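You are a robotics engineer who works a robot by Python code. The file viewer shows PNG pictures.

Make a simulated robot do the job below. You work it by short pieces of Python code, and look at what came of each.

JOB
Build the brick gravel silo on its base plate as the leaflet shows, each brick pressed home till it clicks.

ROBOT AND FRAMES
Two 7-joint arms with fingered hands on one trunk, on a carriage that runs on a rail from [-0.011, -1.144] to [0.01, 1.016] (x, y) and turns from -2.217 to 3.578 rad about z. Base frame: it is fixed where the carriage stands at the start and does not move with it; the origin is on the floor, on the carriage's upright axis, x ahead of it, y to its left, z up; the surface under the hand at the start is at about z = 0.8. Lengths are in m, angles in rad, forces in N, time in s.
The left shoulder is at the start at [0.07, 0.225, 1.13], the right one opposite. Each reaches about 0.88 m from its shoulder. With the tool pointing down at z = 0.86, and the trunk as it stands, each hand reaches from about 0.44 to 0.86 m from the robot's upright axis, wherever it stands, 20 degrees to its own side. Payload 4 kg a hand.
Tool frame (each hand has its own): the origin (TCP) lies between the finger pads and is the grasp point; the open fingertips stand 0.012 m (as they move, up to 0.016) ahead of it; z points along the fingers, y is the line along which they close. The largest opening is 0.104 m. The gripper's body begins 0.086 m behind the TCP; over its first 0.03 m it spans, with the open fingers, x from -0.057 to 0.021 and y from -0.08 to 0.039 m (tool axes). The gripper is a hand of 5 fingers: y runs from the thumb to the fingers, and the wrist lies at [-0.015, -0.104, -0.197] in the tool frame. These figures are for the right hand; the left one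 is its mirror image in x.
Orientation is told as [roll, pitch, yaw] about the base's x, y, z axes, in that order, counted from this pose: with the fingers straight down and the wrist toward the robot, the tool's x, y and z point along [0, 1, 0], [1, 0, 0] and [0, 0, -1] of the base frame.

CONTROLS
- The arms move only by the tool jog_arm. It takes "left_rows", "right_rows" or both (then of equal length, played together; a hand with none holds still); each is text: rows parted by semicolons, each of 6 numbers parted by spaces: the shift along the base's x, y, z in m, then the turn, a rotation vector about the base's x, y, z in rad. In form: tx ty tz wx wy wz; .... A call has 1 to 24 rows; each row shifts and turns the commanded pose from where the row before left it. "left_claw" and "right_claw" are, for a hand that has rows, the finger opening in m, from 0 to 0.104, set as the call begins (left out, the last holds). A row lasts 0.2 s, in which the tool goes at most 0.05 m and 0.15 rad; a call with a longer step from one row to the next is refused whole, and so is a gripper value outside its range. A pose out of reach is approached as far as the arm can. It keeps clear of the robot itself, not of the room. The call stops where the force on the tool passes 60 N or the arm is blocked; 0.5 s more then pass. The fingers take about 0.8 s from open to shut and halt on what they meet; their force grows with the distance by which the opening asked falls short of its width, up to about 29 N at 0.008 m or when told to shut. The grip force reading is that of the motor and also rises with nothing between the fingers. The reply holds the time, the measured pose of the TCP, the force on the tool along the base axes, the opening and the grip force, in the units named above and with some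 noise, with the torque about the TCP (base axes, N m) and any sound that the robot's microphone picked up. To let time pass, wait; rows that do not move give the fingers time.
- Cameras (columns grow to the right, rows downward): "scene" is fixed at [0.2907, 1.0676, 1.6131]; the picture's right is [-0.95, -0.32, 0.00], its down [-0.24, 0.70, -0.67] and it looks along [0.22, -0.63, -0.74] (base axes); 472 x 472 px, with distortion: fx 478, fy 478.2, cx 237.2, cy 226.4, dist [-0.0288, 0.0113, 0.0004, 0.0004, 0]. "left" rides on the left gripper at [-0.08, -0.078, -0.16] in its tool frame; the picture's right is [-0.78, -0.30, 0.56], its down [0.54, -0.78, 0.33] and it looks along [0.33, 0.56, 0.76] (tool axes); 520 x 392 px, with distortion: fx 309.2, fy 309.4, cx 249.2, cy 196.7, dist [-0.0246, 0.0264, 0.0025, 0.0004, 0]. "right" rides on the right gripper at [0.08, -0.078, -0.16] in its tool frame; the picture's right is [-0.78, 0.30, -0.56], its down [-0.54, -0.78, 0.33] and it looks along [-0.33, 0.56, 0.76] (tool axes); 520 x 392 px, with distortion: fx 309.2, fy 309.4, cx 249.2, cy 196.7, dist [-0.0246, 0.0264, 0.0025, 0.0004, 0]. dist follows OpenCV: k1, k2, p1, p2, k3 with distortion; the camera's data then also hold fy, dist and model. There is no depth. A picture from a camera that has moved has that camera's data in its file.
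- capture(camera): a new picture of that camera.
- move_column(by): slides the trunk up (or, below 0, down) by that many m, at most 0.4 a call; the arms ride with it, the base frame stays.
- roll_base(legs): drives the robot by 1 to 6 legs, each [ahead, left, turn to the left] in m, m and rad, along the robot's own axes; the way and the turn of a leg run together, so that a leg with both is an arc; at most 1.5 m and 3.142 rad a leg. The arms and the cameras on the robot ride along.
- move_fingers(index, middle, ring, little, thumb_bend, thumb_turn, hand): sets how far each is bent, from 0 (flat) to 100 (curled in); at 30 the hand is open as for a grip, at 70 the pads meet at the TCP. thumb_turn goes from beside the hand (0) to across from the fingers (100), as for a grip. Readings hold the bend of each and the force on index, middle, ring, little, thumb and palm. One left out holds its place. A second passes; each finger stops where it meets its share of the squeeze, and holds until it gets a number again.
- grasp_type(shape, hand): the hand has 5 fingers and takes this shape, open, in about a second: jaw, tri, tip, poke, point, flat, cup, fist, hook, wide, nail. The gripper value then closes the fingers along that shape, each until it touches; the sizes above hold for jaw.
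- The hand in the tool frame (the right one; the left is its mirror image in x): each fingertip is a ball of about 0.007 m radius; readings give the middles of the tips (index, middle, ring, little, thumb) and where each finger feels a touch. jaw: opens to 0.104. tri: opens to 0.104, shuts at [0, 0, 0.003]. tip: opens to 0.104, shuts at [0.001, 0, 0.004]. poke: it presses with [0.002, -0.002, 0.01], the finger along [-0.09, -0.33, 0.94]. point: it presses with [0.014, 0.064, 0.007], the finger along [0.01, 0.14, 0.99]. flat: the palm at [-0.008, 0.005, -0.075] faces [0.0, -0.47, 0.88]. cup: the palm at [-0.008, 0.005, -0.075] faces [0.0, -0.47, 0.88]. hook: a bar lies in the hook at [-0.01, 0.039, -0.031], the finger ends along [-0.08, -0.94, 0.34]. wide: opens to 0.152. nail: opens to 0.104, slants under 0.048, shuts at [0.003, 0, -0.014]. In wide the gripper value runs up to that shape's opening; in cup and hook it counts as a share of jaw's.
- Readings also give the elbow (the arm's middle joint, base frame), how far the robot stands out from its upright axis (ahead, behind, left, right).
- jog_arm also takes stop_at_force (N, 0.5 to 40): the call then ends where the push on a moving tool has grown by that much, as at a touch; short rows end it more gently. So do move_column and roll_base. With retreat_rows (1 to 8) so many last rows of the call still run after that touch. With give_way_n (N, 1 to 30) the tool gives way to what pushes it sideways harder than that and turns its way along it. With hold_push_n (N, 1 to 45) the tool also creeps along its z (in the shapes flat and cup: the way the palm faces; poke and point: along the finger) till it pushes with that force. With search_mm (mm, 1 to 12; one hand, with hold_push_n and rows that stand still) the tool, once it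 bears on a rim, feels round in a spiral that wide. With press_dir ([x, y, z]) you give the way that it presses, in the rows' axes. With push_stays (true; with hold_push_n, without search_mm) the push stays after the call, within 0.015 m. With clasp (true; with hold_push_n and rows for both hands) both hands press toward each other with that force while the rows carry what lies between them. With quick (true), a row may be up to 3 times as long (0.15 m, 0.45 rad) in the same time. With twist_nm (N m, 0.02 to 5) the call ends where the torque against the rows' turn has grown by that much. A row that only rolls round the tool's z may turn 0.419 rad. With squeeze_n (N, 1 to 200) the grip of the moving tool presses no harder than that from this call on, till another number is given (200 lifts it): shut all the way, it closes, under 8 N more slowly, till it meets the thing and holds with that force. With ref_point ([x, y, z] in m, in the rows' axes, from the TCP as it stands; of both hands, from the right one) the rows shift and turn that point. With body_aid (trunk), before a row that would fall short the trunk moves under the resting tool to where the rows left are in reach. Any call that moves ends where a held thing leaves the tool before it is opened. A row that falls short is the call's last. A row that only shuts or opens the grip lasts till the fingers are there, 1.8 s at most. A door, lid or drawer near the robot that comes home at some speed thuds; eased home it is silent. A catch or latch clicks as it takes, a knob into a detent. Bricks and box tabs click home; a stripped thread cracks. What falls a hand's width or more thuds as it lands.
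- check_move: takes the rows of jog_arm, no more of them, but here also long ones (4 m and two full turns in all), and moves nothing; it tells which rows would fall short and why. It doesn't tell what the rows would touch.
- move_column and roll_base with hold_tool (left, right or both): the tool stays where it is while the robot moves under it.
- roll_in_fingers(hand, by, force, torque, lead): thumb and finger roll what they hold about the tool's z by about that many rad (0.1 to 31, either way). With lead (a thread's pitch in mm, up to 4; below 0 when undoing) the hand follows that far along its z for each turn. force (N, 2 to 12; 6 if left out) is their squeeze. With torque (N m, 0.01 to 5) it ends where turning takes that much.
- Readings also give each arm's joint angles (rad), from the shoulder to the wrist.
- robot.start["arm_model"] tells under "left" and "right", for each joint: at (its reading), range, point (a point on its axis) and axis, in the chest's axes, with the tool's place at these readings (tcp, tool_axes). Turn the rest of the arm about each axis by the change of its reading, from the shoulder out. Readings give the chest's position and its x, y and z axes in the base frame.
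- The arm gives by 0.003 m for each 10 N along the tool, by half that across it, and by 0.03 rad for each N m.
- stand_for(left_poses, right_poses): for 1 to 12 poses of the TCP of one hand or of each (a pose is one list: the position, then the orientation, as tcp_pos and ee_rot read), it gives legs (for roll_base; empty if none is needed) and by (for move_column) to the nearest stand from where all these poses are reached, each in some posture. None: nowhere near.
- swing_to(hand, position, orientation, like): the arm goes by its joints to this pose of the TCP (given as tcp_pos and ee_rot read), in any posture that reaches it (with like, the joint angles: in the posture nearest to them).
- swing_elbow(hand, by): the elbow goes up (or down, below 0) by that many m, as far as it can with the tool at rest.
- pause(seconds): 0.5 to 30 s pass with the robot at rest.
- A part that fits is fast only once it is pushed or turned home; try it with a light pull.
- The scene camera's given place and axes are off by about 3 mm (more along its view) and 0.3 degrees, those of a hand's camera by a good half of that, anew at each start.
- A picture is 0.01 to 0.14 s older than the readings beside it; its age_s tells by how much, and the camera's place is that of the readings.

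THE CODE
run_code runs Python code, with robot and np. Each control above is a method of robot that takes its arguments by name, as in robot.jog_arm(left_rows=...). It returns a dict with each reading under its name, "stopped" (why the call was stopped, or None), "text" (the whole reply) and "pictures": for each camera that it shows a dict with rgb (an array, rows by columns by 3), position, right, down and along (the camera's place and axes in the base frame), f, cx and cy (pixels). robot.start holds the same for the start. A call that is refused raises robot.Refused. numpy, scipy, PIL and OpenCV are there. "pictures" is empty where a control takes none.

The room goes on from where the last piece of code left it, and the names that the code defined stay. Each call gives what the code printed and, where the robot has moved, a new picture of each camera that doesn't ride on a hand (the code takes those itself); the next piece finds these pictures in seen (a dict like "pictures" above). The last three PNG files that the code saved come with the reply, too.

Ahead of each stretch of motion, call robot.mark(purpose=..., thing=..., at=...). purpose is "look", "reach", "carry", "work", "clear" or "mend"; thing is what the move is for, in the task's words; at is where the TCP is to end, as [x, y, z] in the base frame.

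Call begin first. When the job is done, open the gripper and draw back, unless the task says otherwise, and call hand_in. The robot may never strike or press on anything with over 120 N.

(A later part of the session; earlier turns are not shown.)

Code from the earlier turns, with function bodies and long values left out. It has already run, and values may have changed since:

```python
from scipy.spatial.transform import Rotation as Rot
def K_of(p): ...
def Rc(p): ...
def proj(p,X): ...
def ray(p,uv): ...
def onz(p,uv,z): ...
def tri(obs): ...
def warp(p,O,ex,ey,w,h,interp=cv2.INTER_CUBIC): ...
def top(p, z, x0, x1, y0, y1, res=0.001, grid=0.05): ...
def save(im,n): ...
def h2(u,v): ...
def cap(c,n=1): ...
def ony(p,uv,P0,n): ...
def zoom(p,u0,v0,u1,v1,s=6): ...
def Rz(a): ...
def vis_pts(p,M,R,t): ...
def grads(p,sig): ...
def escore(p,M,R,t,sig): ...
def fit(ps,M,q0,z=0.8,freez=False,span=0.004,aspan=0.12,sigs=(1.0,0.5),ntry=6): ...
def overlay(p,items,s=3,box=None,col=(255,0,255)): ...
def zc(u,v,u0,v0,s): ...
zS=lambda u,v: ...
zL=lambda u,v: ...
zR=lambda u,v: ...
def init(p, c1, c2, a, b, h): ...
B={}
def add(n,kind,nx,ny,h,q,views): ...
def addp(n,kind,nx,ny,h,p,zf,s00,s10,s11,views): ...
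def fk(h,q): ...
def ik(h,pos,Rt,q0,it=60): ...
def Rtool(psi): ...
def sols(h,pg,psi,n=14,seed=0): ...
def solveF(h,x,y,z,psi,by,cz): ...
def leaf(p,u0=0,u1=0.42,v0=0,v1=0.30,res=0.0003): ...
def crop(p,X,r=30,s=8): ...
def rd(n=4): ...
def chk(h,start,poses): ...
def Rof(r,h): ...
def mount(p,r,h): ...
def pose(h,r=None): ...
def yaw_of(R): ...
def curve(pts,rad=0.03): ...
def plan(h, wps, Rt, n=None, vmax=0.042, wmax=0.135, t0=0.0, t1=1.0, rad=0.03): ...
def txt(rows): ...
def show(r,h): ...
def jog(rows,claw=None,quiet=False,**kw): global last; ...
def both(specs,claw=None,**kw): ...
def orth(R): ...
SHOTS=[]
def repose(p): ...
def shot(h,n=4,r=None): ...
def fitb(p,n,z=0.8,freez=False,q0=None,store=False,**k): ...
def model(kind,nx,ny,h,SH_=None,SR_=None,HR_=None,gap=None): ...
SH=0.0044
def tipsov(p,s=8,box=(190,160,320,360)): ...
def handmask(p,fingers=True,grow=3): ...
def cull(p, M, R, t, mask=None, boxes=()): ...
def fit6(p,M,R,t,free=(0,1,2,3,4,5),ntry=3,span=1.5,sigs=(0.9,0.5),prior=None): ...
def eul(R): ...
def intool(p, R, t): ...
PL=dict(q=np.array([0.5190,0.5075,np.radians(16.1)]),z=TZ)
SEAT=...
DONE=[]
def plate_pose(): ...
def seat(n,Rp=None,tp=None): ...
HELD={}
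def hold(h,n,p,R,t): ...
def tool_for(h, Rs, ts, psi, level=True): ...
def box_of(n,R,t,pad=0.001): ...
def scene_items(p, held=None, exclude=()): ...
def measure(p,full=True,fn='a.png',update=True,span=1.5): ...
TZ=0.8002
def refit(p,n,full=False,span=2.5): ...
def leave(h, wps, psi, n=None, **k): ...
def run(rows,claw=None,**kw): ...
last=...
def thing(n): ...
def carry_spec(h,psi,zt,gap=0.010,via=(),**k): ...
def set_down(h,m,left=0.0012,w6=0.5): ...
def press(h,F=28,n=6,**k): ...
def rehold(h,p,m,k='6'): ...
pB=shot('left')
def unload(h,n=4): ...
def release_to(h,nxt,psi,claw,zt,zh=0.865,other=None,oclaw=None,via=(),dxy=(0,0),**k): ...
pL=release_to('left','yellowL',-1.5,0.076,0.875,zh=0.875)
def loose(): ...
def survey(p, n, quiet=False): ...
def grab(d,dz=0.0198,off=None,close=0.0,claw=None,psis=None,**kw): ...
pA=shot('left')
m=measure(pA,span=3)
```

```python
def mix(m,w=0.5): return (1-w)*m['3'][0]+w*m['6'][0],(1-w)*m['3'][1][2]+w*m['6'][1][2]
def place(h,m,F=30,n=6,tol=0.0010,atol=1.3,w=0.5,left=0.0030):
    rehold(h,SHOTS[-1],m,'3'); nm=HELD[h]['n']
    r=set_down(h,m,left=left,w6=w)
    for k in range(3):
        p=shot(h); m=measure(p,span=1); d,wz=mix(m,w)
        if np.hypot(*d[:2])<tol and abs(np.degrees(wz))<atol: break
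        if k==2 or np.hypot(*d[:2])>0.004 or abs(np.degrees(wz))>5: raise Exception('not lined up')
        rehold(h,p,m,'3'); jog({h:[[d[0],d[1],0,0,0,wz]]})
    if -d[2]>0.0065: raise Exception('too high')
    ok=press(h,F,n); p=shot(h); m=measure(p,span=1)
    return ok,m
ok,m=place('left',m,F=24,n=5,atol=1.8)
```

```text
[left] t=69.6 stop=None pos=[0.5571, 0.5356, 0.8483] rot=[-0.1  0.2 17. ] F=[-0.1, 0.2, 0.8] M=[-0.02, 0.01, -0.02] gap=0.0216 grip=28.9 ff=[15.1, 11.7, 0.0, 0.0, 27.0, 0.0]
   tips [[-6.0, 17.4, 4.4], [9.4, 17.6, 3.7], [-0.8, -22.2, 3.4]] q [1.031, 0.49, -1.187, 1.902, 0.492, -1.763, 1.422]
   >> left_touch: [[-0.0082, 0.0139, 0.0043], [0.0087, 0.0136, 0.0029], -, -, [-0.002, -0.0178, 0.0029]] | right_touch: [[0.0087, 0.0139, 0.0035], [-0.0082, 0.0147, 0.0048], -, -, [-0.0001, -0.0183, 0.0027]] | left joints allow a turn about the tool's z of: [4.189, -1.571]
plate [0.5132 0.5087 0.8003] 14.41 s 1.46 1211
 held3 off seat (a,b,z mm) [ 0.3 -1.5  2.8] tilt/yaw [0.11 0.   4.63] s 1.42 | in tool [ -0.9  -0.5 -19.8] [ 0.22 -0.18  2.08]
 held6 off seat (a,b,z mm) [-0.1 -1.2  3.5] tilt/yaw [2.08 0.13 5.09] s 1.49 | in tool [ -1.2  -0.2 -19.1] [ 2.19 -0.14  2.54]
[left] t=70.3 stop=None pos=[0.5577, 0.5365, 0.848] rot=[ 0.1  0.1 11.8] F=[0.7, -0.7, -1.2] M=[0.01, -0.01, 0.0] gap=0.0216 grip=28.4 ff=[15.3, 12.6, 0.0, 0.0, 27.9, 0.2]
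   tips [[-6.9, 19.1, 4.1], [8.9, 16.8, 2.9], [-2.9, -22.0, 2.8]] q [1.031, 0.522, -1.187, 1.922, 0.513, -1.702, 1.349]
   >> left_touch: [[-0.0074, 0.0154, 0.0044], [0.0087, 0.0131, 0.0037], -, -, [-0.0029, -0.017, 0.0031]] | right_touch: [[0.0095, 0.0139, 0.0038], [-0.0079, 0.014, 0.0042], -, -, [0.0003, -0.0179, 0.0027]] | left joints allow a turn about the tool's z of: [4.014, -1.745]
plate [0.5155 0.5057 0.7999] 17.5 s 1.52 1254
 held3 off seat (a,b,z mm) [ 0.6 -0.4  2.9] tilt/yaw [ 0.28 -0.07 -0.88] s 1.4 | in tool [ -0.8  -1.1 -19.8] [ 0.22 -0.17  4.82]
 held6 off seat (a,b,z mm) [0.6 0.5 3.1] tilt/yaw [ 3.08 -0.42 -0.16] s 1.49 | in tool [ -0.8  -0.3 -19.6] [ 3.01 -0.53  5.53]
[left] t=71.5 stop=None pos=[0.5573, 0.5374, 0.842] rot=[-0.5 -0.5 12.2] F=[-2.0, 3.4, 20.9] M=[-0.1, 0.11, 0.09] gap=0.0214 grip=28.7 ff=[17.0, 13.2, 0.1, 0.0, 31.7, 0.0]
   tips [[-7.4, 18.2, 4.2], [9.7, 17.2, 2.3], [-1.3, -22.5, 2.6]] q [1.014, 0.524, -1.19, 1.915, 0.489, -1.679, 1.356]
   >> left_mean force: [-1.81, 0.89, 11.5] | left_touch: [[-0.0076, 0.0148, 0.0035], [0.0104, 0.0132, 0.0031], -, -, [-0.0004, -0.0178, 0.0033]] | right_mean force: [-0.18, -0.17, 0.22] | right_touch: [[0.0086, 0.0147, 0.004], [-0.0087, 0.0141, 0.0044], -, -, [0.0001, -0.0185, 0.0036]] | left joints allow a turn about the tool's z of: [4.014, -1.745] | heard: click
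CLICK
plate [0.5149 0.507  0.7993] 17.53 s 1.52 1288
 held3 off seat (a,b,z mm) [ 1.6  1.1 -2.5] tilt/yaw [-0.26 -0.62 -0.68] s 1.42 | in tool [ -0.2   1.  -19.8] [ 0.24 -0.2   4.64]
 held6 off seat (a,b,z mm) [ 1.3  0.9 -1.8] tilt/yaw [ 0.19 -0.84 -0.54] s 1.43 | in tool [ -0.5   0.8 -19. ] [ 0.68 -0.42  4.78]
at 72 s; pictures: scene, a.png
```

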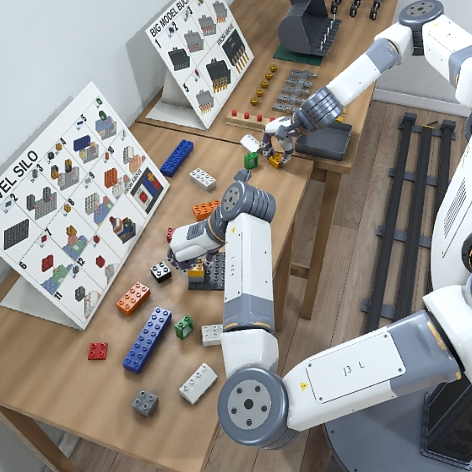

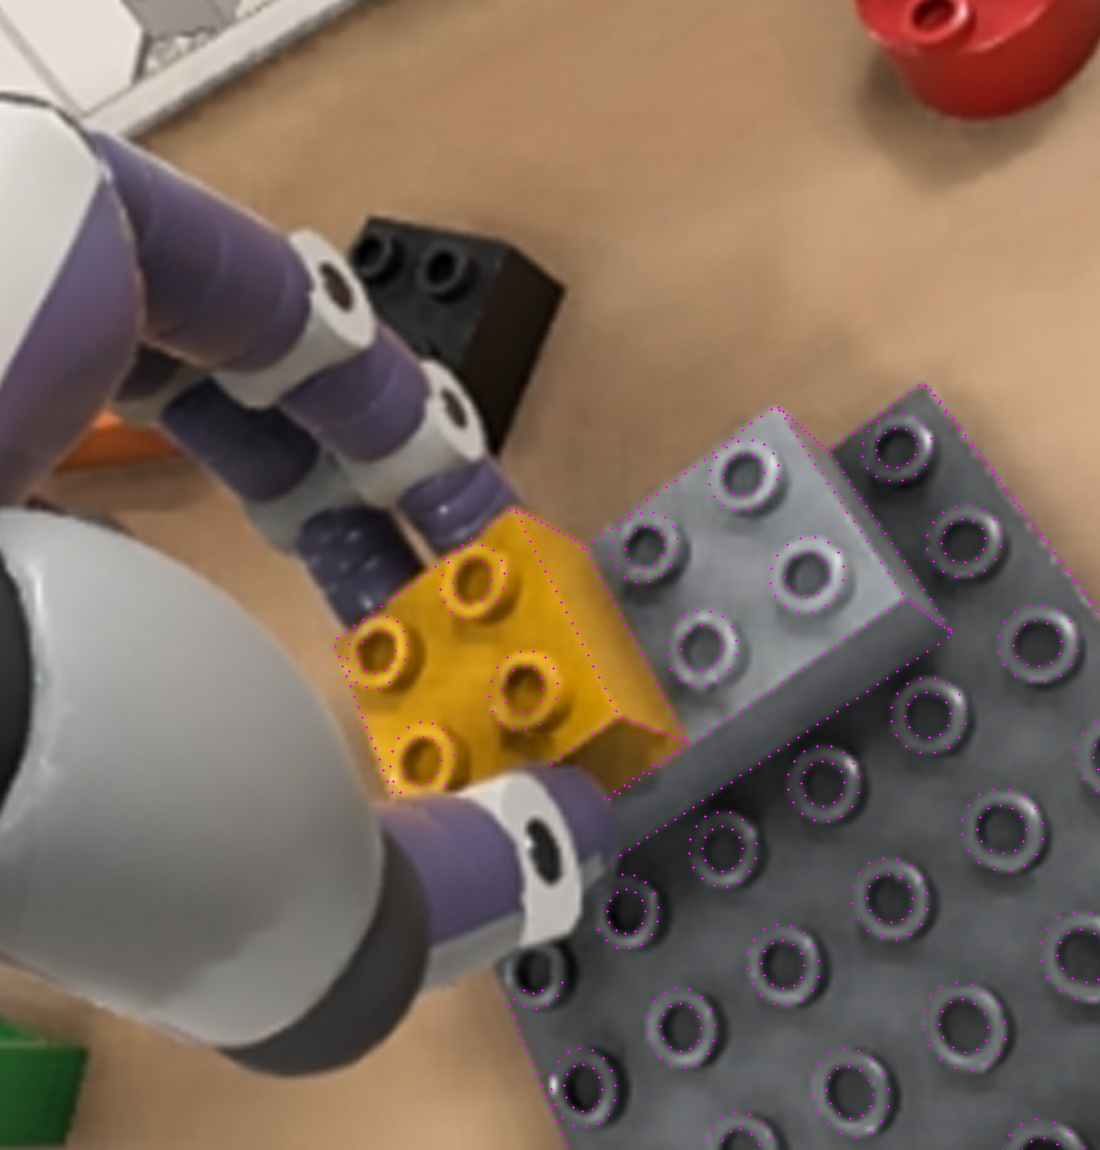

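```python
def release_to(h,nxt,psi,claw,zt,zh=0.865,other=None,oclaw=None,via=(),dxy=(0,0),look=True,**k):
    n=HELD[h]['n']
    if n not in DONE: DONE.append(n)
    p0=pose(h)[0]; q=B[nxt]['q'][:2]+dxy
    robot.mark(purpose='clear',thing=thing(n),at=[float(p0[0]),float(p0[1]),zt])
    if last[h+'_wrist_force'][2]>3: unload(h,5 if last[h+'_wrist_force'][2]>26 else 4)
    p0=pose(h)[0]; wps=[[p0[0],p0[1],zt],*via,[q[0],q[1],max(zt,zh)]]+([[q[0],q[1],zh]] if zt>zh+0.005 else [])
    rows={h:leave(h,wps,psi,**k)}; cl={h:claw}
    if other:
        o='left' if h=='right' else 'right'; sp=other(); n_=max(len(rows[h]),len(plan(o,*sp[:2],**sp[2])))
        rows={h:leave(h,wps,psi,n=n_,**k),o:plan(o,*sp[:2],n=n_,**sp[2])}
        if oclaw is not None: cl[o]=oclaw
    else: robot.mark(purpose='reach',thing=thing(nxt),at=[float(q[0]),float(q[1]),zh])
    run(rows,cl,quiet=True); del HELD[h]
    for o in rows: print(o,last[o+'_tcp_pos'],np.round(np.degrees(last[o+'_ee_rot']),1),last[o+'_wrist_force'],last['stopped'],[l for l in last['text'].split('\n') if 'heard' in l])
    p=shot(h)
    if look: survey(p,nxt); save(overlay(p,[B[nxt]['fit']],2),'c.png')
    return p
pL=release_to('left','blackL',-35,0.050,0.885,zh=0.872)
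```

```text
unloaded to [-0.8, 0.8, 1.6]
left [0.6282, 0.5543, 0.8703] [  0.3   0.1 -35. ] [-0.9, -0.5, 0.5] None []
plate [0.5135 0.506  0.8007] 16.84, blackL z0.7986, orangeR z0.7993, rround z0.7988
blackL [0.6283 0.5533 0.8   ] 55.18 s 1.58 256
at 76 s; pictures: scene, c.png
```

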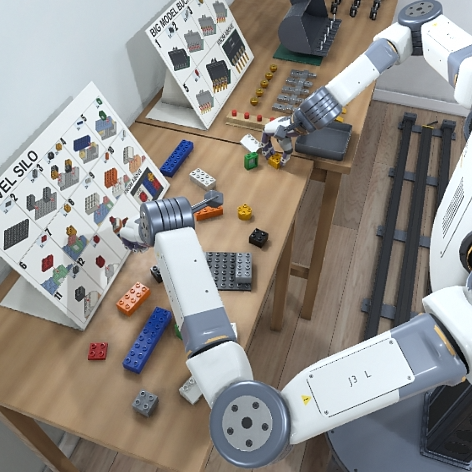

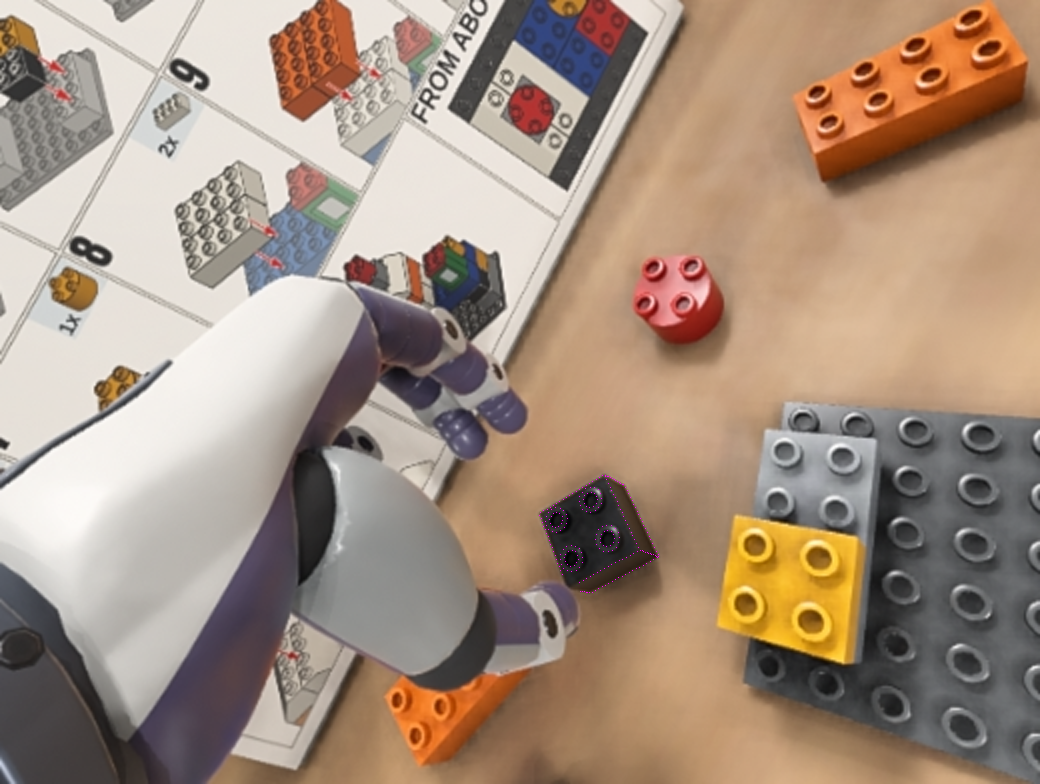

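```python
grab({'left':'blackL'},dz=0.0185)
both({'left':carry_spec('left',16,0.892,gap=0.011)})
pA=shot('left');m=measure(pA,span=3)
```

```text
left at [0.6291, 0.5525, 0.8184] F [0.0, -0.6, 0.4] [0.1, 0.1, 0.0, 0.0, 0.0, 0.0] None
left gap 0.0253 ff [12.8, 10.2, 0.0, 0.0, 23.2, 0.0] tips [[-8.8, 17.4, 4.2], [7.4, 18.6, 2.7], [-0.6, -22.7, 3.7]]
blackL in tool [ -2.    0.2 -18.5] [3.400e-01 1.000e-02 8.759e+01] 1.37 | 6dof [ -1.7   0.9 -19. ] [ 0.53 -1.53 87.6 ] 1.47
[left] t=81.8 stop=None pos=[0.4655, 0.505, 0.854] rot=[-0.1  0.1 19.1] F=[-0.2, 0.7, 0.9] M=[0.0, -0.01, 0.02] gap=0.0201 grip=29.8 ff=[17.2, 11.3, 0.1, 0.0, 28.6, 0.0]
   tips [[-7.8, 17.1, 3.4], [9.8, 18.6, 4.0], [-0.3, -23.1, 2.6]] q [1.159, 0.466, -1.414, 2.15, 0.606, -1.939, 1.791]
   >> left_touch: [[-0.008, 0.0133, 0.0041], [0.009, 0.0124, 0.0029], -, -, [-0.0018, -0.0186, 0.0034]] | right_touch: [[0.0083, 0.0141, 0.0034], [-0.0093, 0.0144, 0.0037], -, -, [-0.0007, -0.0174, 0.0025]] | left joints allow a turn about the tool's z of: [4.712, -1.047]
plate [0.5136 0.5049 0.7998] 16.95 s 1.46 1391
 held3 off seat (a,b,z mm) [-0.5 -2.2 10.3] tilt/yaw [-0.09  0.45  2.25] s 1.28 | in tool [ -2.4  -0.2 -18.5] [3.400e-01 2.000e-02 9.012e+01]
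 held6 off seat (a,b,z mm) [ 0.3 -1.3  9. ] tilt/yaw [ 0.86 -0.02  2.03] s 1.33 | in tool [ -1.6   0.7 -19.8] [-0.15 -0.92 89.9 ]
at 82 s; pictures: scene, b.png, a.png
```

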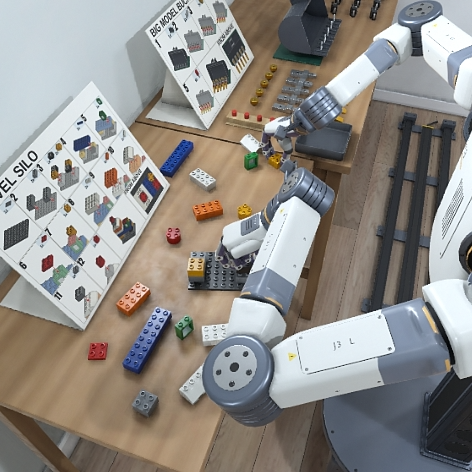

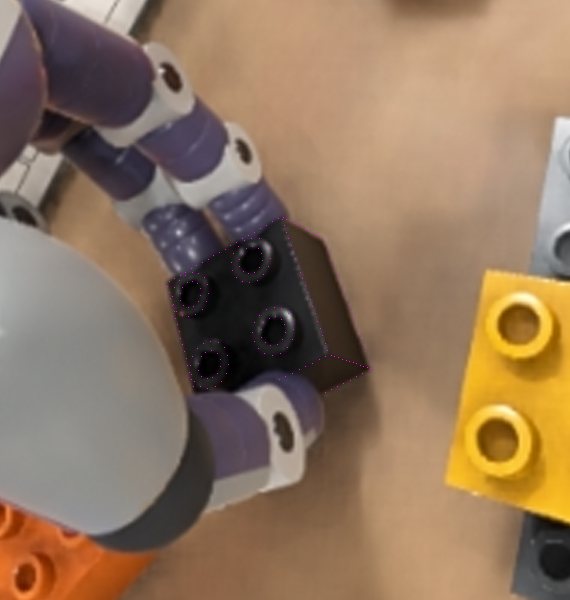

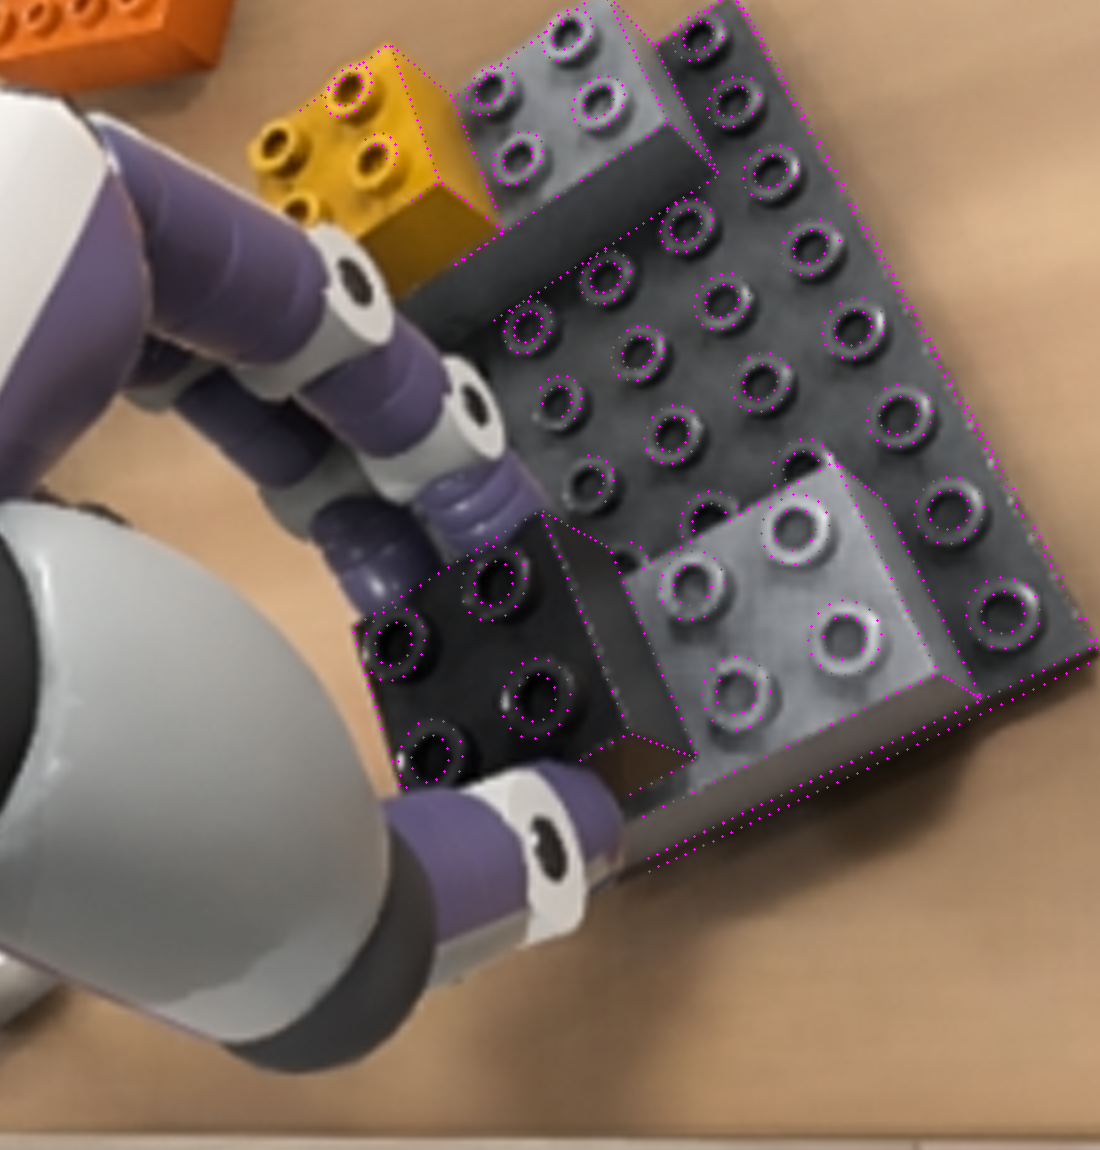

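```python
def place(h,m,F=30,n=6,tol=0.0011,atol=2.0,w=0.5,left=0.0030):
    rehold(h,SHOTS[-1],m,'3'); nm=HELD[h]['n']
    r=set_down(h,m,left=left,w6=w)
    for k in range(3):
        p=shot(h); m=measure(p,span=1); d,wz=mix(m,w)
        if np.hypot(*d[:2])<tol and abs(np.degrees(wz))<atol and -d[2]<0.0052: break
        if k==2 or np.hypot(*d[:2])>0.004 or abs(np.degrees(wz))>6: raise Exception('not lined up')
        rehold(h,p,m,'3'); dz=min(0,d[2]+left) if last[h+'_wrist_force'][2]<1.5 else 0
        jog({h:[[d[0]*.8,d[1]*.8,0,0,0,wz*.6],[0,0,dz,0,0,0]]})
    ok=press(h,F,n); p=shot(h); m=measure(p,span=1)
    return ok,m
ok,m=place('left',m,F=24,n=5,w=0.25)
```

```text
[left] t=83.0 stop=None pos=[0.4652, 0.5091, 0.8487] rot=[-0.2  0.1 17. ] F=[-0.3, 0.1, 1.4] M=[-0.01, 0.02, -0.03] gap=0.0202 grip=29.1 ff=[17.1, 11.5, 0.1, 0.0, 29.0, 0.1]
   tips [[-7.8, 17.1, 3.4], [9.8, 18.6, 4.0], [-0.1, -22.8, 2.5]] q [1.15, 0.49, -1.426, 2.166, 0.59, -1.901, 1.763]
   >> left_touch: [[-0.0076, 0.0144, 0.0033], [0.0079, 0.0128, 0.0032], -, -, [-0.0001, -0.0181, 0.0027]] | right_touch: [[0.0083, 0.0139, 0.0038], [-0.0092, 0.0153, 0.0037], -, -, [-0.001, -0.0174, 0.0025]] | left joints allow a turn about the tool's z of: [4.712, -1.047]
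plate [0.5151 0.5054 0.8006] 16.89 s 1.46 1425
 held3 off seat (a,b,z mm) [-1.2  2.2  4.2] tilt/yaw [-0.19  0.46 -1.07] s 1.31 | in tool [ -2.5   0.2 -18.5] [3.400e-01 2.000e-02 8.886e+01]
 held6 off seat (a,b,z mm) [-0.7  2.8  3.1] tilt/yaw [ 0.14  0.65 -0.9 ] s 1.33 | in tool [ -2.    0.9 -19.6] [ 0.54 -0.31 89.03]
[left] t=83.7 stop=None pos=[0.4654, 0.5088, 0.8496] rot=[-0.2  0.  17.6] F=[-0.4, 0.3, 3.7] M=[-0.07, -0.02, 0.02] gap=0.021 grip=28.8 ff=[17.1, 12.6, 0.1, 0.0, 30.5, 0.1]
   tips [[-6.2, 17.2, 4.6], [9.8, 18.6, 4.0], [2.2, -22.4, 2.9]] q [1.148, 0.487, -1.426, 2.159, 0.586, -1.904, 1.77]
   >> left_touch: [[-0.0068, 0.013, 0.0039], [0.0103, 0.0143, 0.0027], -, -, [0.0025, -0.0178, 0.003]] | right_touch: [[0.0079, 0.0137, 0.004], [-0.0085, 0.0129, 0.0036], -, -, [-0.0014, -0.0174, 0.0027]] | left joints allow a turn about the tool's z of: [4.712, -1.047]
plate [0.514 0.506 0.802] 17.04 s 1.47 1436
 held3 off seat (a,b,z mm) [0.2 2.3 3.7] tilt/yaw [-0.24  0.34 -1.33] s 1.36 | in tool [ -2.2   1.5 -18.5] [3.500e-01 2.000e-02 8.806e+01]
 held6 off seat (a,b,z mm) [1.1 3.2 1.9] tilt/yaw [-1.36  0.31 -1.74] s 1.39 | in tool [ -1.2   2.3 -20.3] [ 0.3   1.14 87.66]
[left] t=84.3 stop=None pos=[0.4665, 0.506, 0.8486] rot=[-0.1 -0.1 18.7] F=[-0.5, 0.4, 1.7] M=[0.01, -0.04, 0.0] gap=0.021 grip=28.9 ff=[17.2, 12.9, 0.0, 0.1, 30.1, 0.0]
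   tips [[-6.2, 17.2, 4.6], [9.8, 18.6, 4.0], [2.2, -22.4, 2.9]] q [1.145, 0.471, -1.424, 2.149, 0.583, -1.922, 1.785]
   >> left_touch: [[-0.0063, 0.0134, 0.0043], [0.0097, 0.0143, 0.0022], -, -, [0.002, -0.0172, 0.0031]] | right_touch: [[0.0084, 0.0139, 0.0037], [-0.0104, 0.0132, 0.0044], -, -, [-0.001, -0.0167, 0.0034]] | left joints allow a turn about the tool's z of: [4.712, -1.047]
plate [0.5143 0.5056 0.8015] 16.87 s 1.44 1383
 held3 off seat (a,b,z mm) [ 0.2 -0.   3.2] tilt/yaw [-0.13  0.29 -0.21] s 1.3 | in tool [ -2.1   1.8 -18.5] [3.500e-01 2.000e-02 8.799e+01]
 held6 off seat (a,b,z mm) [0.5 0.9 2.5] tilt/yaw [2.69 0.43 0.18] s 1.39 | in tool [ -1.8   2.7 -19.2] [ 0.49 -2.8  88.36]
[left] t=85.6 stop=None pos=[0.4663, 0.5054, 0.8437] rot=[-0.5 -0.4 18.8] F=[-3.8, 5.5, 23.2] M=[-0.01, 0.09, 0.09] gap=0.0211 grip=29.1 ff=[16.7, 14.3, 0.1, 0.0, 32.5, 0.0]
   tips [[-6.6, 17.1, 3.6], [9.5, 17.2, 2.5], [2.2, -22.4, 2.9]] q [1.131, 0.475, -1.431, 2.143, 0.56, -1.908, 1.787]
   >> left_mean force: [-1.6, 2.48, 15.03] | left_touch: [[-0.0068, 0.0127, 0.0042], [0.0089, 0.0131, 0.0034], -, -, [0.0025, -0.0189, 0.0032]] | right_mean force: [0.13, 0.15, 0.1] | right_touch: [[0.0082, 0.0138, 0.0046], [-0.0096, 0.014, 0.0038], -, -, [-0.0013, -0.0162, 0.0027]] | left joints allow a turn about the tool's z of: [4.712, -1.047] | heard: click
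CLICK
plate [0.5141 0.5044 0.8014] 16.77 s 1.45 1362
 held3 off seat (a,b,z mm) [ 0.9  1.  -1.6] tilt/yaw [-0.52 -0.07 -0.26] s 1.43 | in tool [ -1.7   2.5 -18.5] [3.500e-01 2.000e-02 8.772e+01]
 held6 off seat (a,b,z mm) [ 1.1  1.1 -1.8] tilt/yaw [-0.57 -0.62 -0.48] s 1.43 | in tool [ -1.5   2.6 -18.7] [-2.00e-01  7.00e-02  8.75e+01]
at 86 s; pictures: scene, a.png
```

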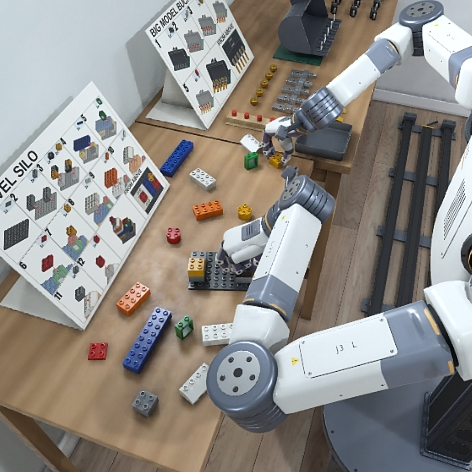

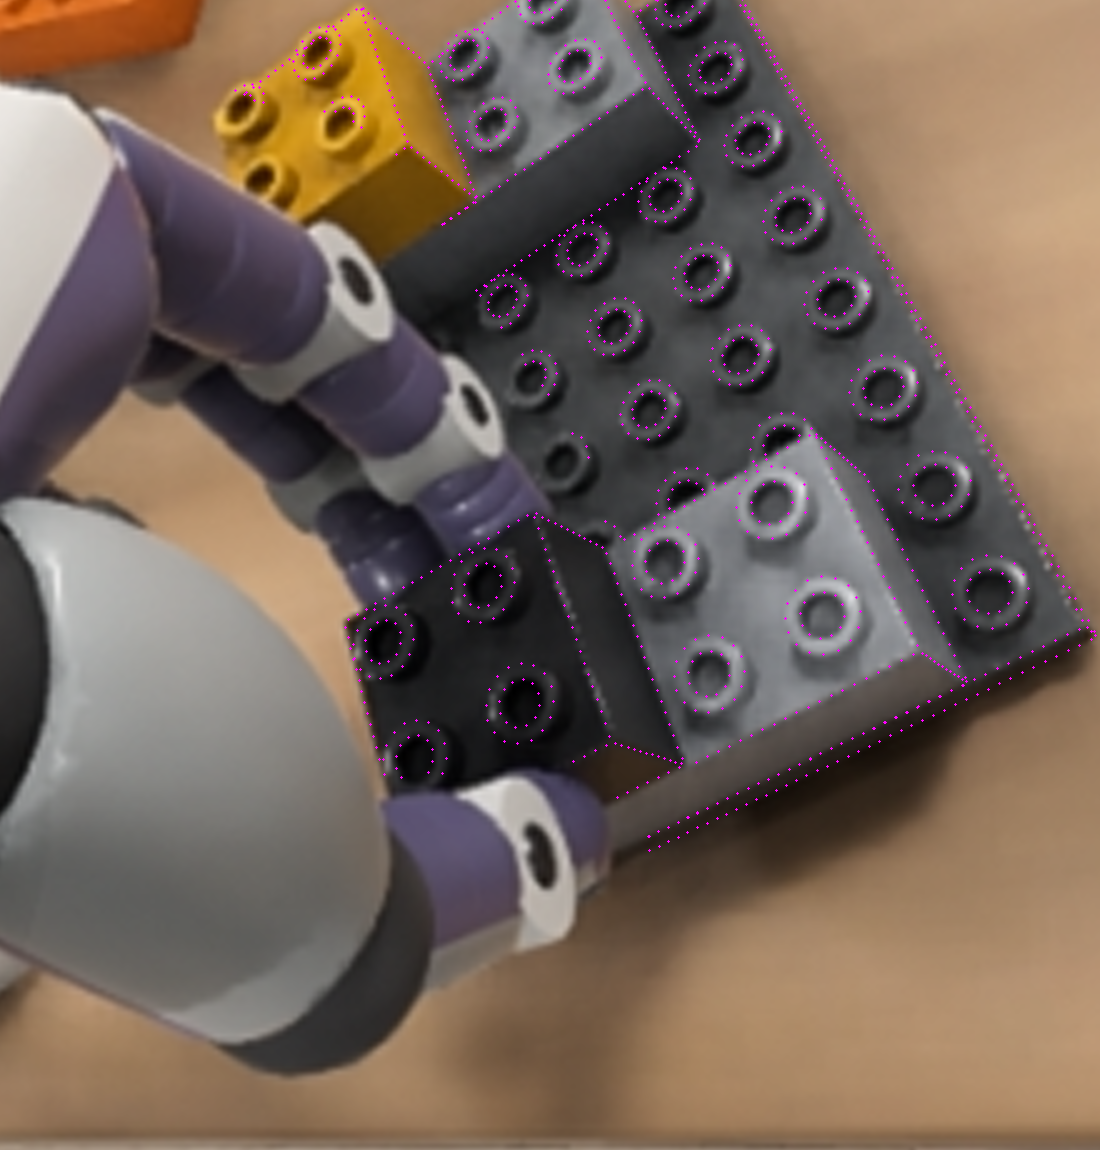

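```python
pL=release_to('left','blueL',-93.6,0.050,0.895,zh=0.880,other=lambda:carry_spec('right',17,0.892,gap=0.011))
pA=shot('right');m=measure(pA,span=3)
```

```text
unloaded to [0.2, 0.1, 0.2]
left [0.585, 0.7029, 0.8791] [  0.1   0.3 -93.7] [0.1, 0.6, 0.1] None []
right [0.4738, 0.4775, 0.8572] [-0.1  0.1 18.1] [0.4, -1.1, 0.1] None []
plate [0.5132 0.5031 0.8001] 15.68, redP z0.7993, blueL z0.8002, whiteL z0.8008, greenL z0.7981, slopeL z0.8017
blueL [0.5865 0.7016 0.8004] 86.52 s 1.54 704
plate [0.5156 0.5035 0.8001] 15.74 s 1.36 1520
 held3 off seat (a,b,z mm) [-0.2 -0.4 12.8] tilt/yaw [-0.13  0.34  3.31] s 1.56 | in tool [ -1.1  -2.7 -18.9] [-0.07  0.28  0.94]
 held6 off seat (a,b,z mm) [-0.1 -1.4 12.5] tilt/yaw [-2.04  0.58  2.85] s 1.6 | in tool [ -1.   -3.6 -19.2] [-1.97  0.57  0.47]
at 91 s; pictures: scene, c.png, a.png
```

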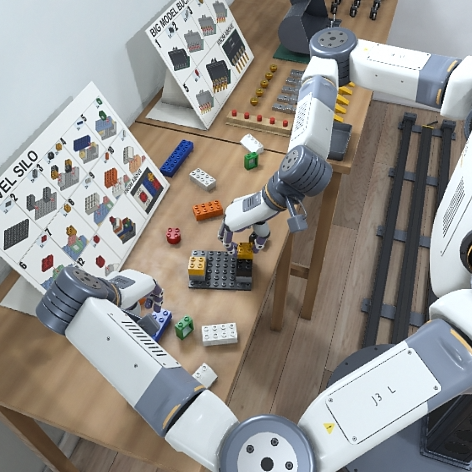

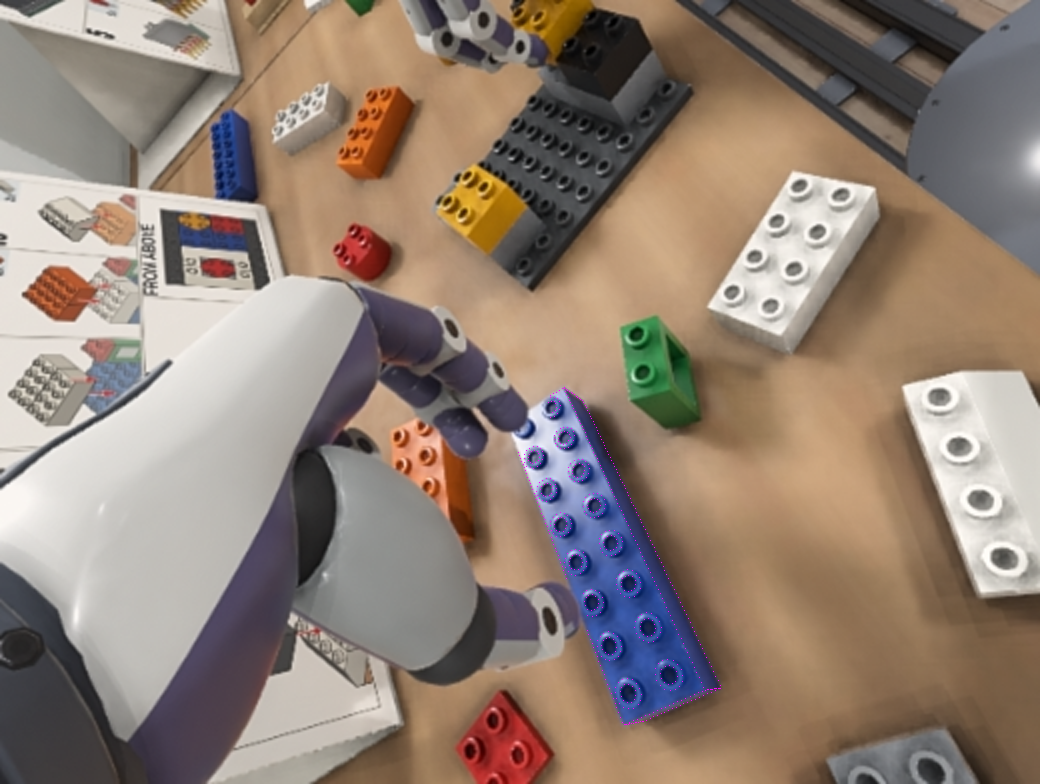

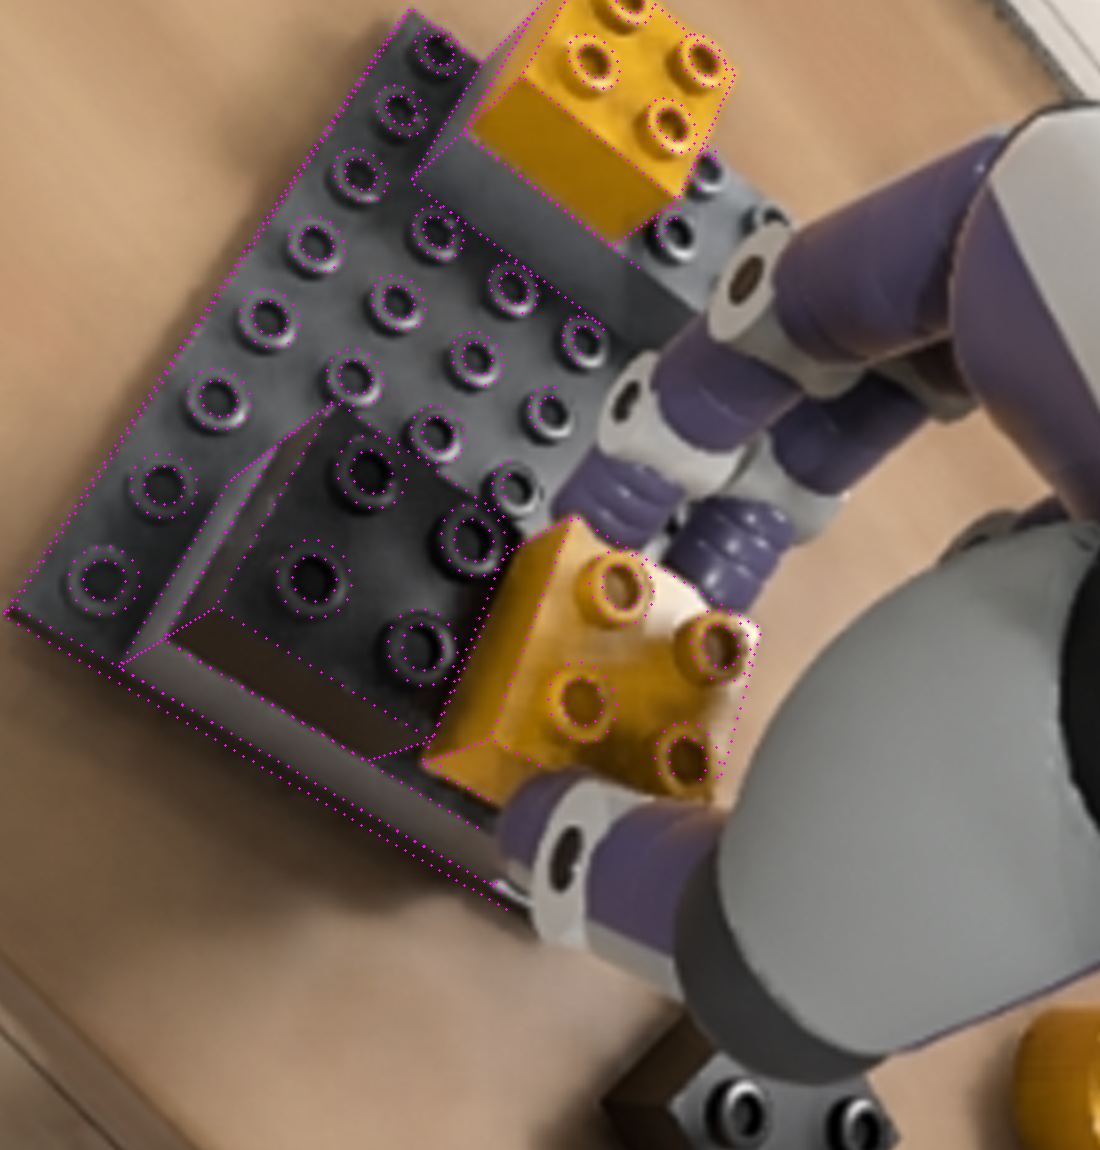

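```python
ok,m=place('right',m,F=24,n=5,w=0.4)
```

```text
[right] t=92.0 stop=None pos=[0.4725, 0.4769, 0.8481] rot=[ 0.1  0.2 15. ] F=[-0.6, -0.5, 1.1] M=[0.02, -0.01, -0.02] gap=0.0219 grip=28.1 ff=[14.8, 12.7, 0.0, 0.0, 27.6, 0.1]
   tips [[7.9, 17.8, 4.1], [-10.0, 18.2, 3.1], [0.8, -22.4, 3.7]] q [1.464, 0.353, -1.742, 2.033, -2.407, 1.377, -1.595]
   >> right_touch: [[0.0087, 0.0139, 0.0041], [-0.0101, 0.0143, 0.0027], -, -, [-0.0002, -0.0176, 0.0033]] | right joints allow a turn about the tool's z of: [5.061, -1.047]
plate [0.5136 0.5028 0.7999] 15.1 s 1.41 1467
 held3 off seat (a,b,z mm) [ 0.2 -0.4  3.9] tilt/yaw [ 0.05  0.45 -0.92] s 1.66 | in tool [ -1.2  -2.1 -18.9] [-0.06  0.28 -0.83]
 held6 off seat (a,b,z mm) [ 0.1 -0.5  4.2] tilt/yaw [-0.54  0.52 -1.04] s 1.67 | in tool [ -1.4  -2.2 -18.7] [-0.66  0.35 -0.95]
[right] t=93.2 stop=None pos=[0.4742, 0.478, 0.8417] rot=[ 0.1 -0.6 15.2] F=[-1.8, -1.5, 21.8] M=[-0.03, 0.12, -0.02] gap=0.0224 grip=29.2 ff=[15.6, 14.1, 0.1, 0.1, 32.1, 0.0]
   tips [[8.2, 17.1, 3.6], [-9.4, 16.9, 3.3], [-1.1, -22.7, 4.1]] q [1.45, 0.351, -1.752, 2.025, -2.431, 1.365, -1.59]
   >> left_mean force: [0.31, 0.02, -0.09] | right_mean force: [-1.09, -0.57, 12.76] | right_touch: [[0.0079, 0.0124, 0.0037], [-0.0101, 0.0131, 0.0026], -, -, [-0.0015, -0.0177, 0.0031]] | right joints allow a turn about the tool's z of: [5.061, -1.047] | heard: click
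CLICK
plate [0.515  0.5031 0.7995] 15.13 s 1.34 1426
 held3 off seat (a,b,z mm) [ 1.2 -1.1 -2.2] tilt/yaw [ 0.04 -0.35 -0.19] s 1.57 | in tool [ -1.1  -3.5 -18.9] [-0.08  0.28 -0.3 ]
 held6 off seat (a,b,z mm) [ 1.4 -1.6 -2.3] tilt/yaw [-1.23 -0.86 -0.37] s 1.61 | in tool [ -0.8  -4.1 -19. ] [-1.35 -0.23 -0.47]
at 93 s; pictures: scene, a.png
```

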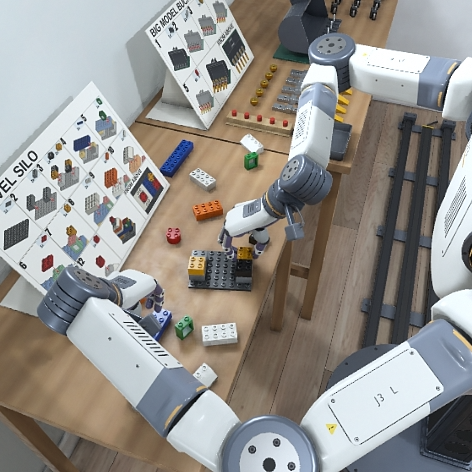

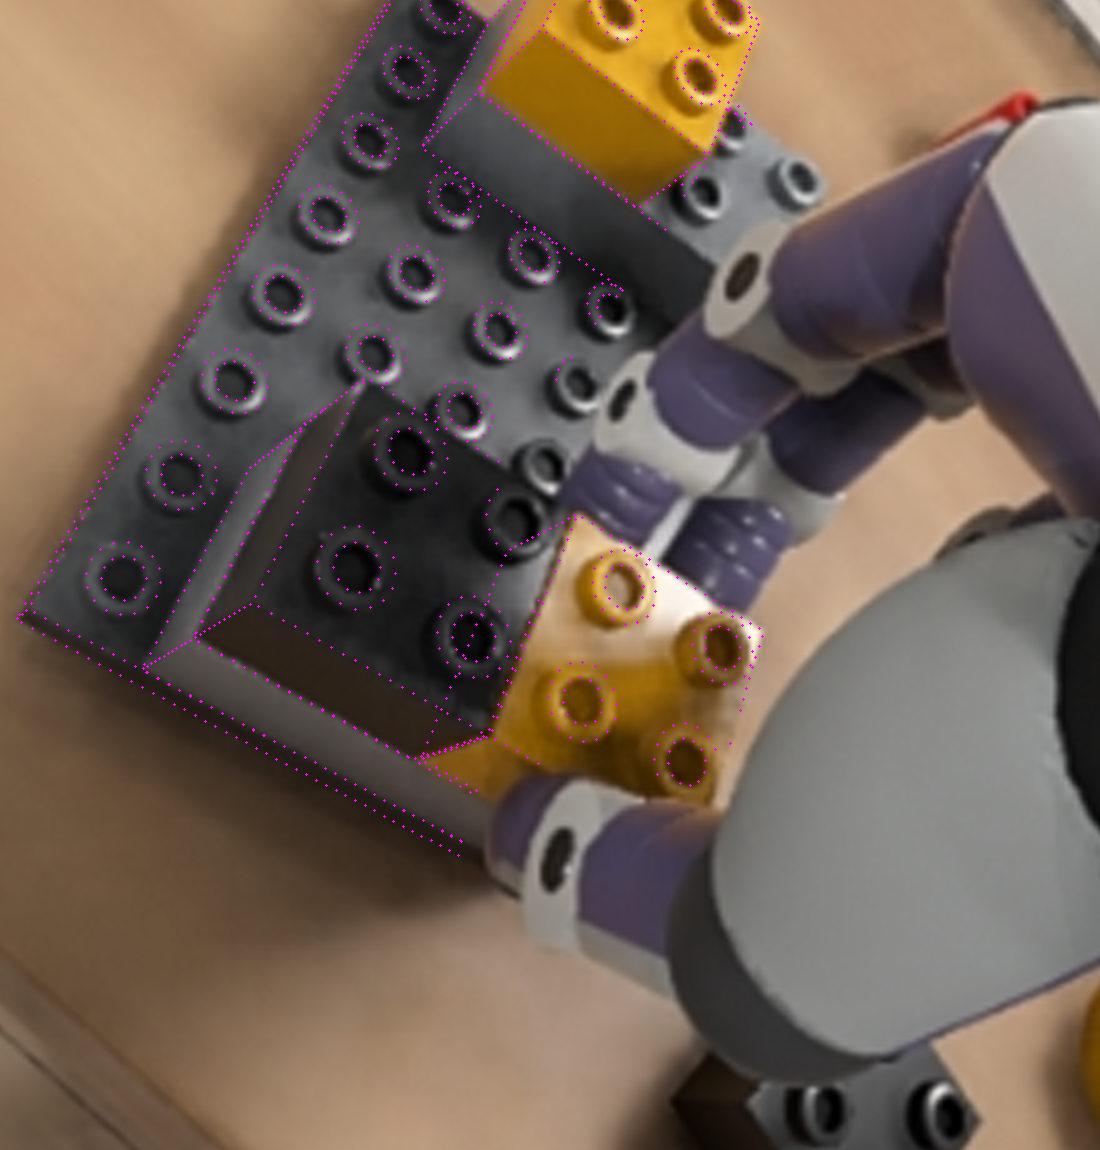

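```python
def placed_boxes():
    out=[]
    for n in DONE:
        R,t,a,b,h=box_of(n,*seat(n),-0.0006); out.append((R,t,a,b,h-SH*0.3))
    return out
def measure(p,fn='a.png',update=True,span=1.5,zp=0.004):
    h=p['hand'];Hd=HELD[h];n=Hd['n'];Rb=p['tR']@Hd['R'];tb=p['tp']+p['tR']@Hd['t']
    Mp=scene_items(p,(n,Rb,tb)); Rp,tp,sp=fit6(p,Mp,*plate_pose(),(0,1,2,5),span=span,ntry=4)
    if update: PL['q']=np.array([tp[0],tp[1],np.radians(eul(Rp)[2])]);PL['z']=tp[2]
    bx=[b for b,k in zip(placed_boxes(),DONE) if SEAT[k][2]+B[k]['h']>SEAT[n][2]+0.002]
    Mc=cull(p,B[n]['M'],Rb,tb,handmask(p,False),bx)
    R3,t3,s3=fit6(p,Mc,Rb,tb,(0,1,5),span=1.5,ntry=4)
    R6,t6,s6=fit6(p,Mc,R3,t3,ntry=2,span=.7,prior=[0,0,zp,.002,.002,0])
    Rs,ts=seat(n,Rp,tp); b=B[n]; step=360 if b['kind']=='slope' else 90 if b['nx']==b['ny'] else 180
    print('plate',np.round(tp,4),eul(Rp)[2],'s',round(sp,2),len(Mp))
    out={}
    for k,(R,t,s) in{'3':(R3,t3,s3),'6':(R6,t6,s6)}.items():
        ang=Rot.from_matrix(Rp.T@R@Rz(-np.radians(SEAT[n][3]+(round((eul(Rp.T@R)[2]-SEAT[n][3])/step)*step)))).as_rotvec()
        a,bb=intool(p,R,t); print(f' held{k} off seat (a,b,z mm)',np.round(Rp.T@(t-ts)*1e3,1),'tilt/yaw',np.round(np.degrees(ang),1),'s',round(s,2),'| in tool',np.round(bb*1e3,1),np.round(eul(a),1).tolist())
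        out[k]=(ts-t,-Rp@ang,R,t)
    c=proj(p,tb); save(overlay(p,[(Mc,R6,t6),(Mp,Rp,tp)],4,(max(0,c[0]-125),max(0,c[1]-145),c[0]+125,c[1]+100)),fn)
    if sp<1.0 or s3<0.8: raise Exception('poor fit')
    return out
def carry_spec(h,psi,zt,gap=0.010,via=(),side=(0,0),**k):
    n=HELD[h]['n'];Rt,tt=tool_for(h,*seat(n),psi);p0=pose(h)[0];ab=tt+[0,0,gap]+plate_pose()[0]@np.array([*side,0])
    wps=[[p0[0],p0[1],min(zt,p0[2]+0.09)],*via,[ab[0],ab[1],zt],ab]; Ls=curve([p0]+wps)[1][-1]
    robot.mark(purpose='carry',thing=thing(n),at=tt.tolist())
    return (wps,Rt,dict(t0=0.03/Ls,t1=1-0.025/Ls,**k))
pR=release_to('right','blackR',-12.9,0.050,0.885,zh=0.870)
grab({'right':'blackR'},dz=0.0185)
both({'right':carry_spec('right',15,0.885,gap=0.011,side=(0,-0.005))})
pA=shot('right');m=measure(pA,span=3)
```

```text
unloaded to [0.1, -0.2, 0.8]
right [0.4642, 0.4004, 0.8707] [ -0.1  -0.3 -12.8] [-0.2, 0.0, 0.6] None []
plate [0.5129 0.5026 0.8007] 15.21, blackR z0.7997
blackR [0.4644 0.3999 0.8005] -12.92 s 1.53 251
right at [0.462, 0.4004, 0.8177] F [-0.4, -0.7, 0.5] [0.0, 0.0, 0.0, 0.1, 0.1, 0.0] None
right gap 0.028 ff [12.2, 10.3, 0.1, 0.0, 22.4, 0.0] tips [[9.4, 19.2, 4.7], [-9.3, 18.8, 3.3], [-0.6, -21.7, 1.4]]
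blackR in tool [ -0.1  -0.7 -18.5] [-0.01 -0.4   1.52] 1.45 | 6dof [ -0.3  -0.6 -18.1] [-0.21 -0.3   1.43] 1.45
[right] t=102.1 stop=None pos=[0.5663, 0.4946, 0.8557] rot=[ 0.1 -0.3 13.5] F=[0.3, -0.3, 0.3] M=[0.01, -0.03, 0.0] gap=0.0234 grip=28.9 ff=[14.0, 11.9, 0.0, 0.1, 26.1, 0.0]
   tips [[8.7, 18.0, 3.8], [-9.9, 18.9, 3.2], [-0.1, -22.4, 3.2]] q [1.489, 0.274, -1.71, 1.698, -2.311, 1.225, -1.784]
   >> right_touch: [[0.0089, 0.0135, 0.0042], [-0.01, 0.0153, 0.0026], -, -, [0.0012, -0.0164, 0.0029]] | right joints allow a turn about the tool's z of: [2.094, -0.698]
plate [0.5129 0.5021 0.8006] 15.14 s 1.28 1460
 held3 off seat (a,b,z mm) [ 1.4 -6.2 11.2] tilt/yaw [ 0.1 -0.7 -0.2] s 1.51 | in tool [ -0.3  -1.1 -18.5] [-0.0, -0.4, 1.4]
 held6 off seat (a,b,z mm) [ 1.6 -6.8 10.8] tilt/yaw [-1.5 -0.5 -0.5] s 1.6 | in tool [ -0.1  -1.7 -18.9] [-1.6, -0.3, 1.2]
at 102 s; pictures: scene, c.png, b.png, a.png
```

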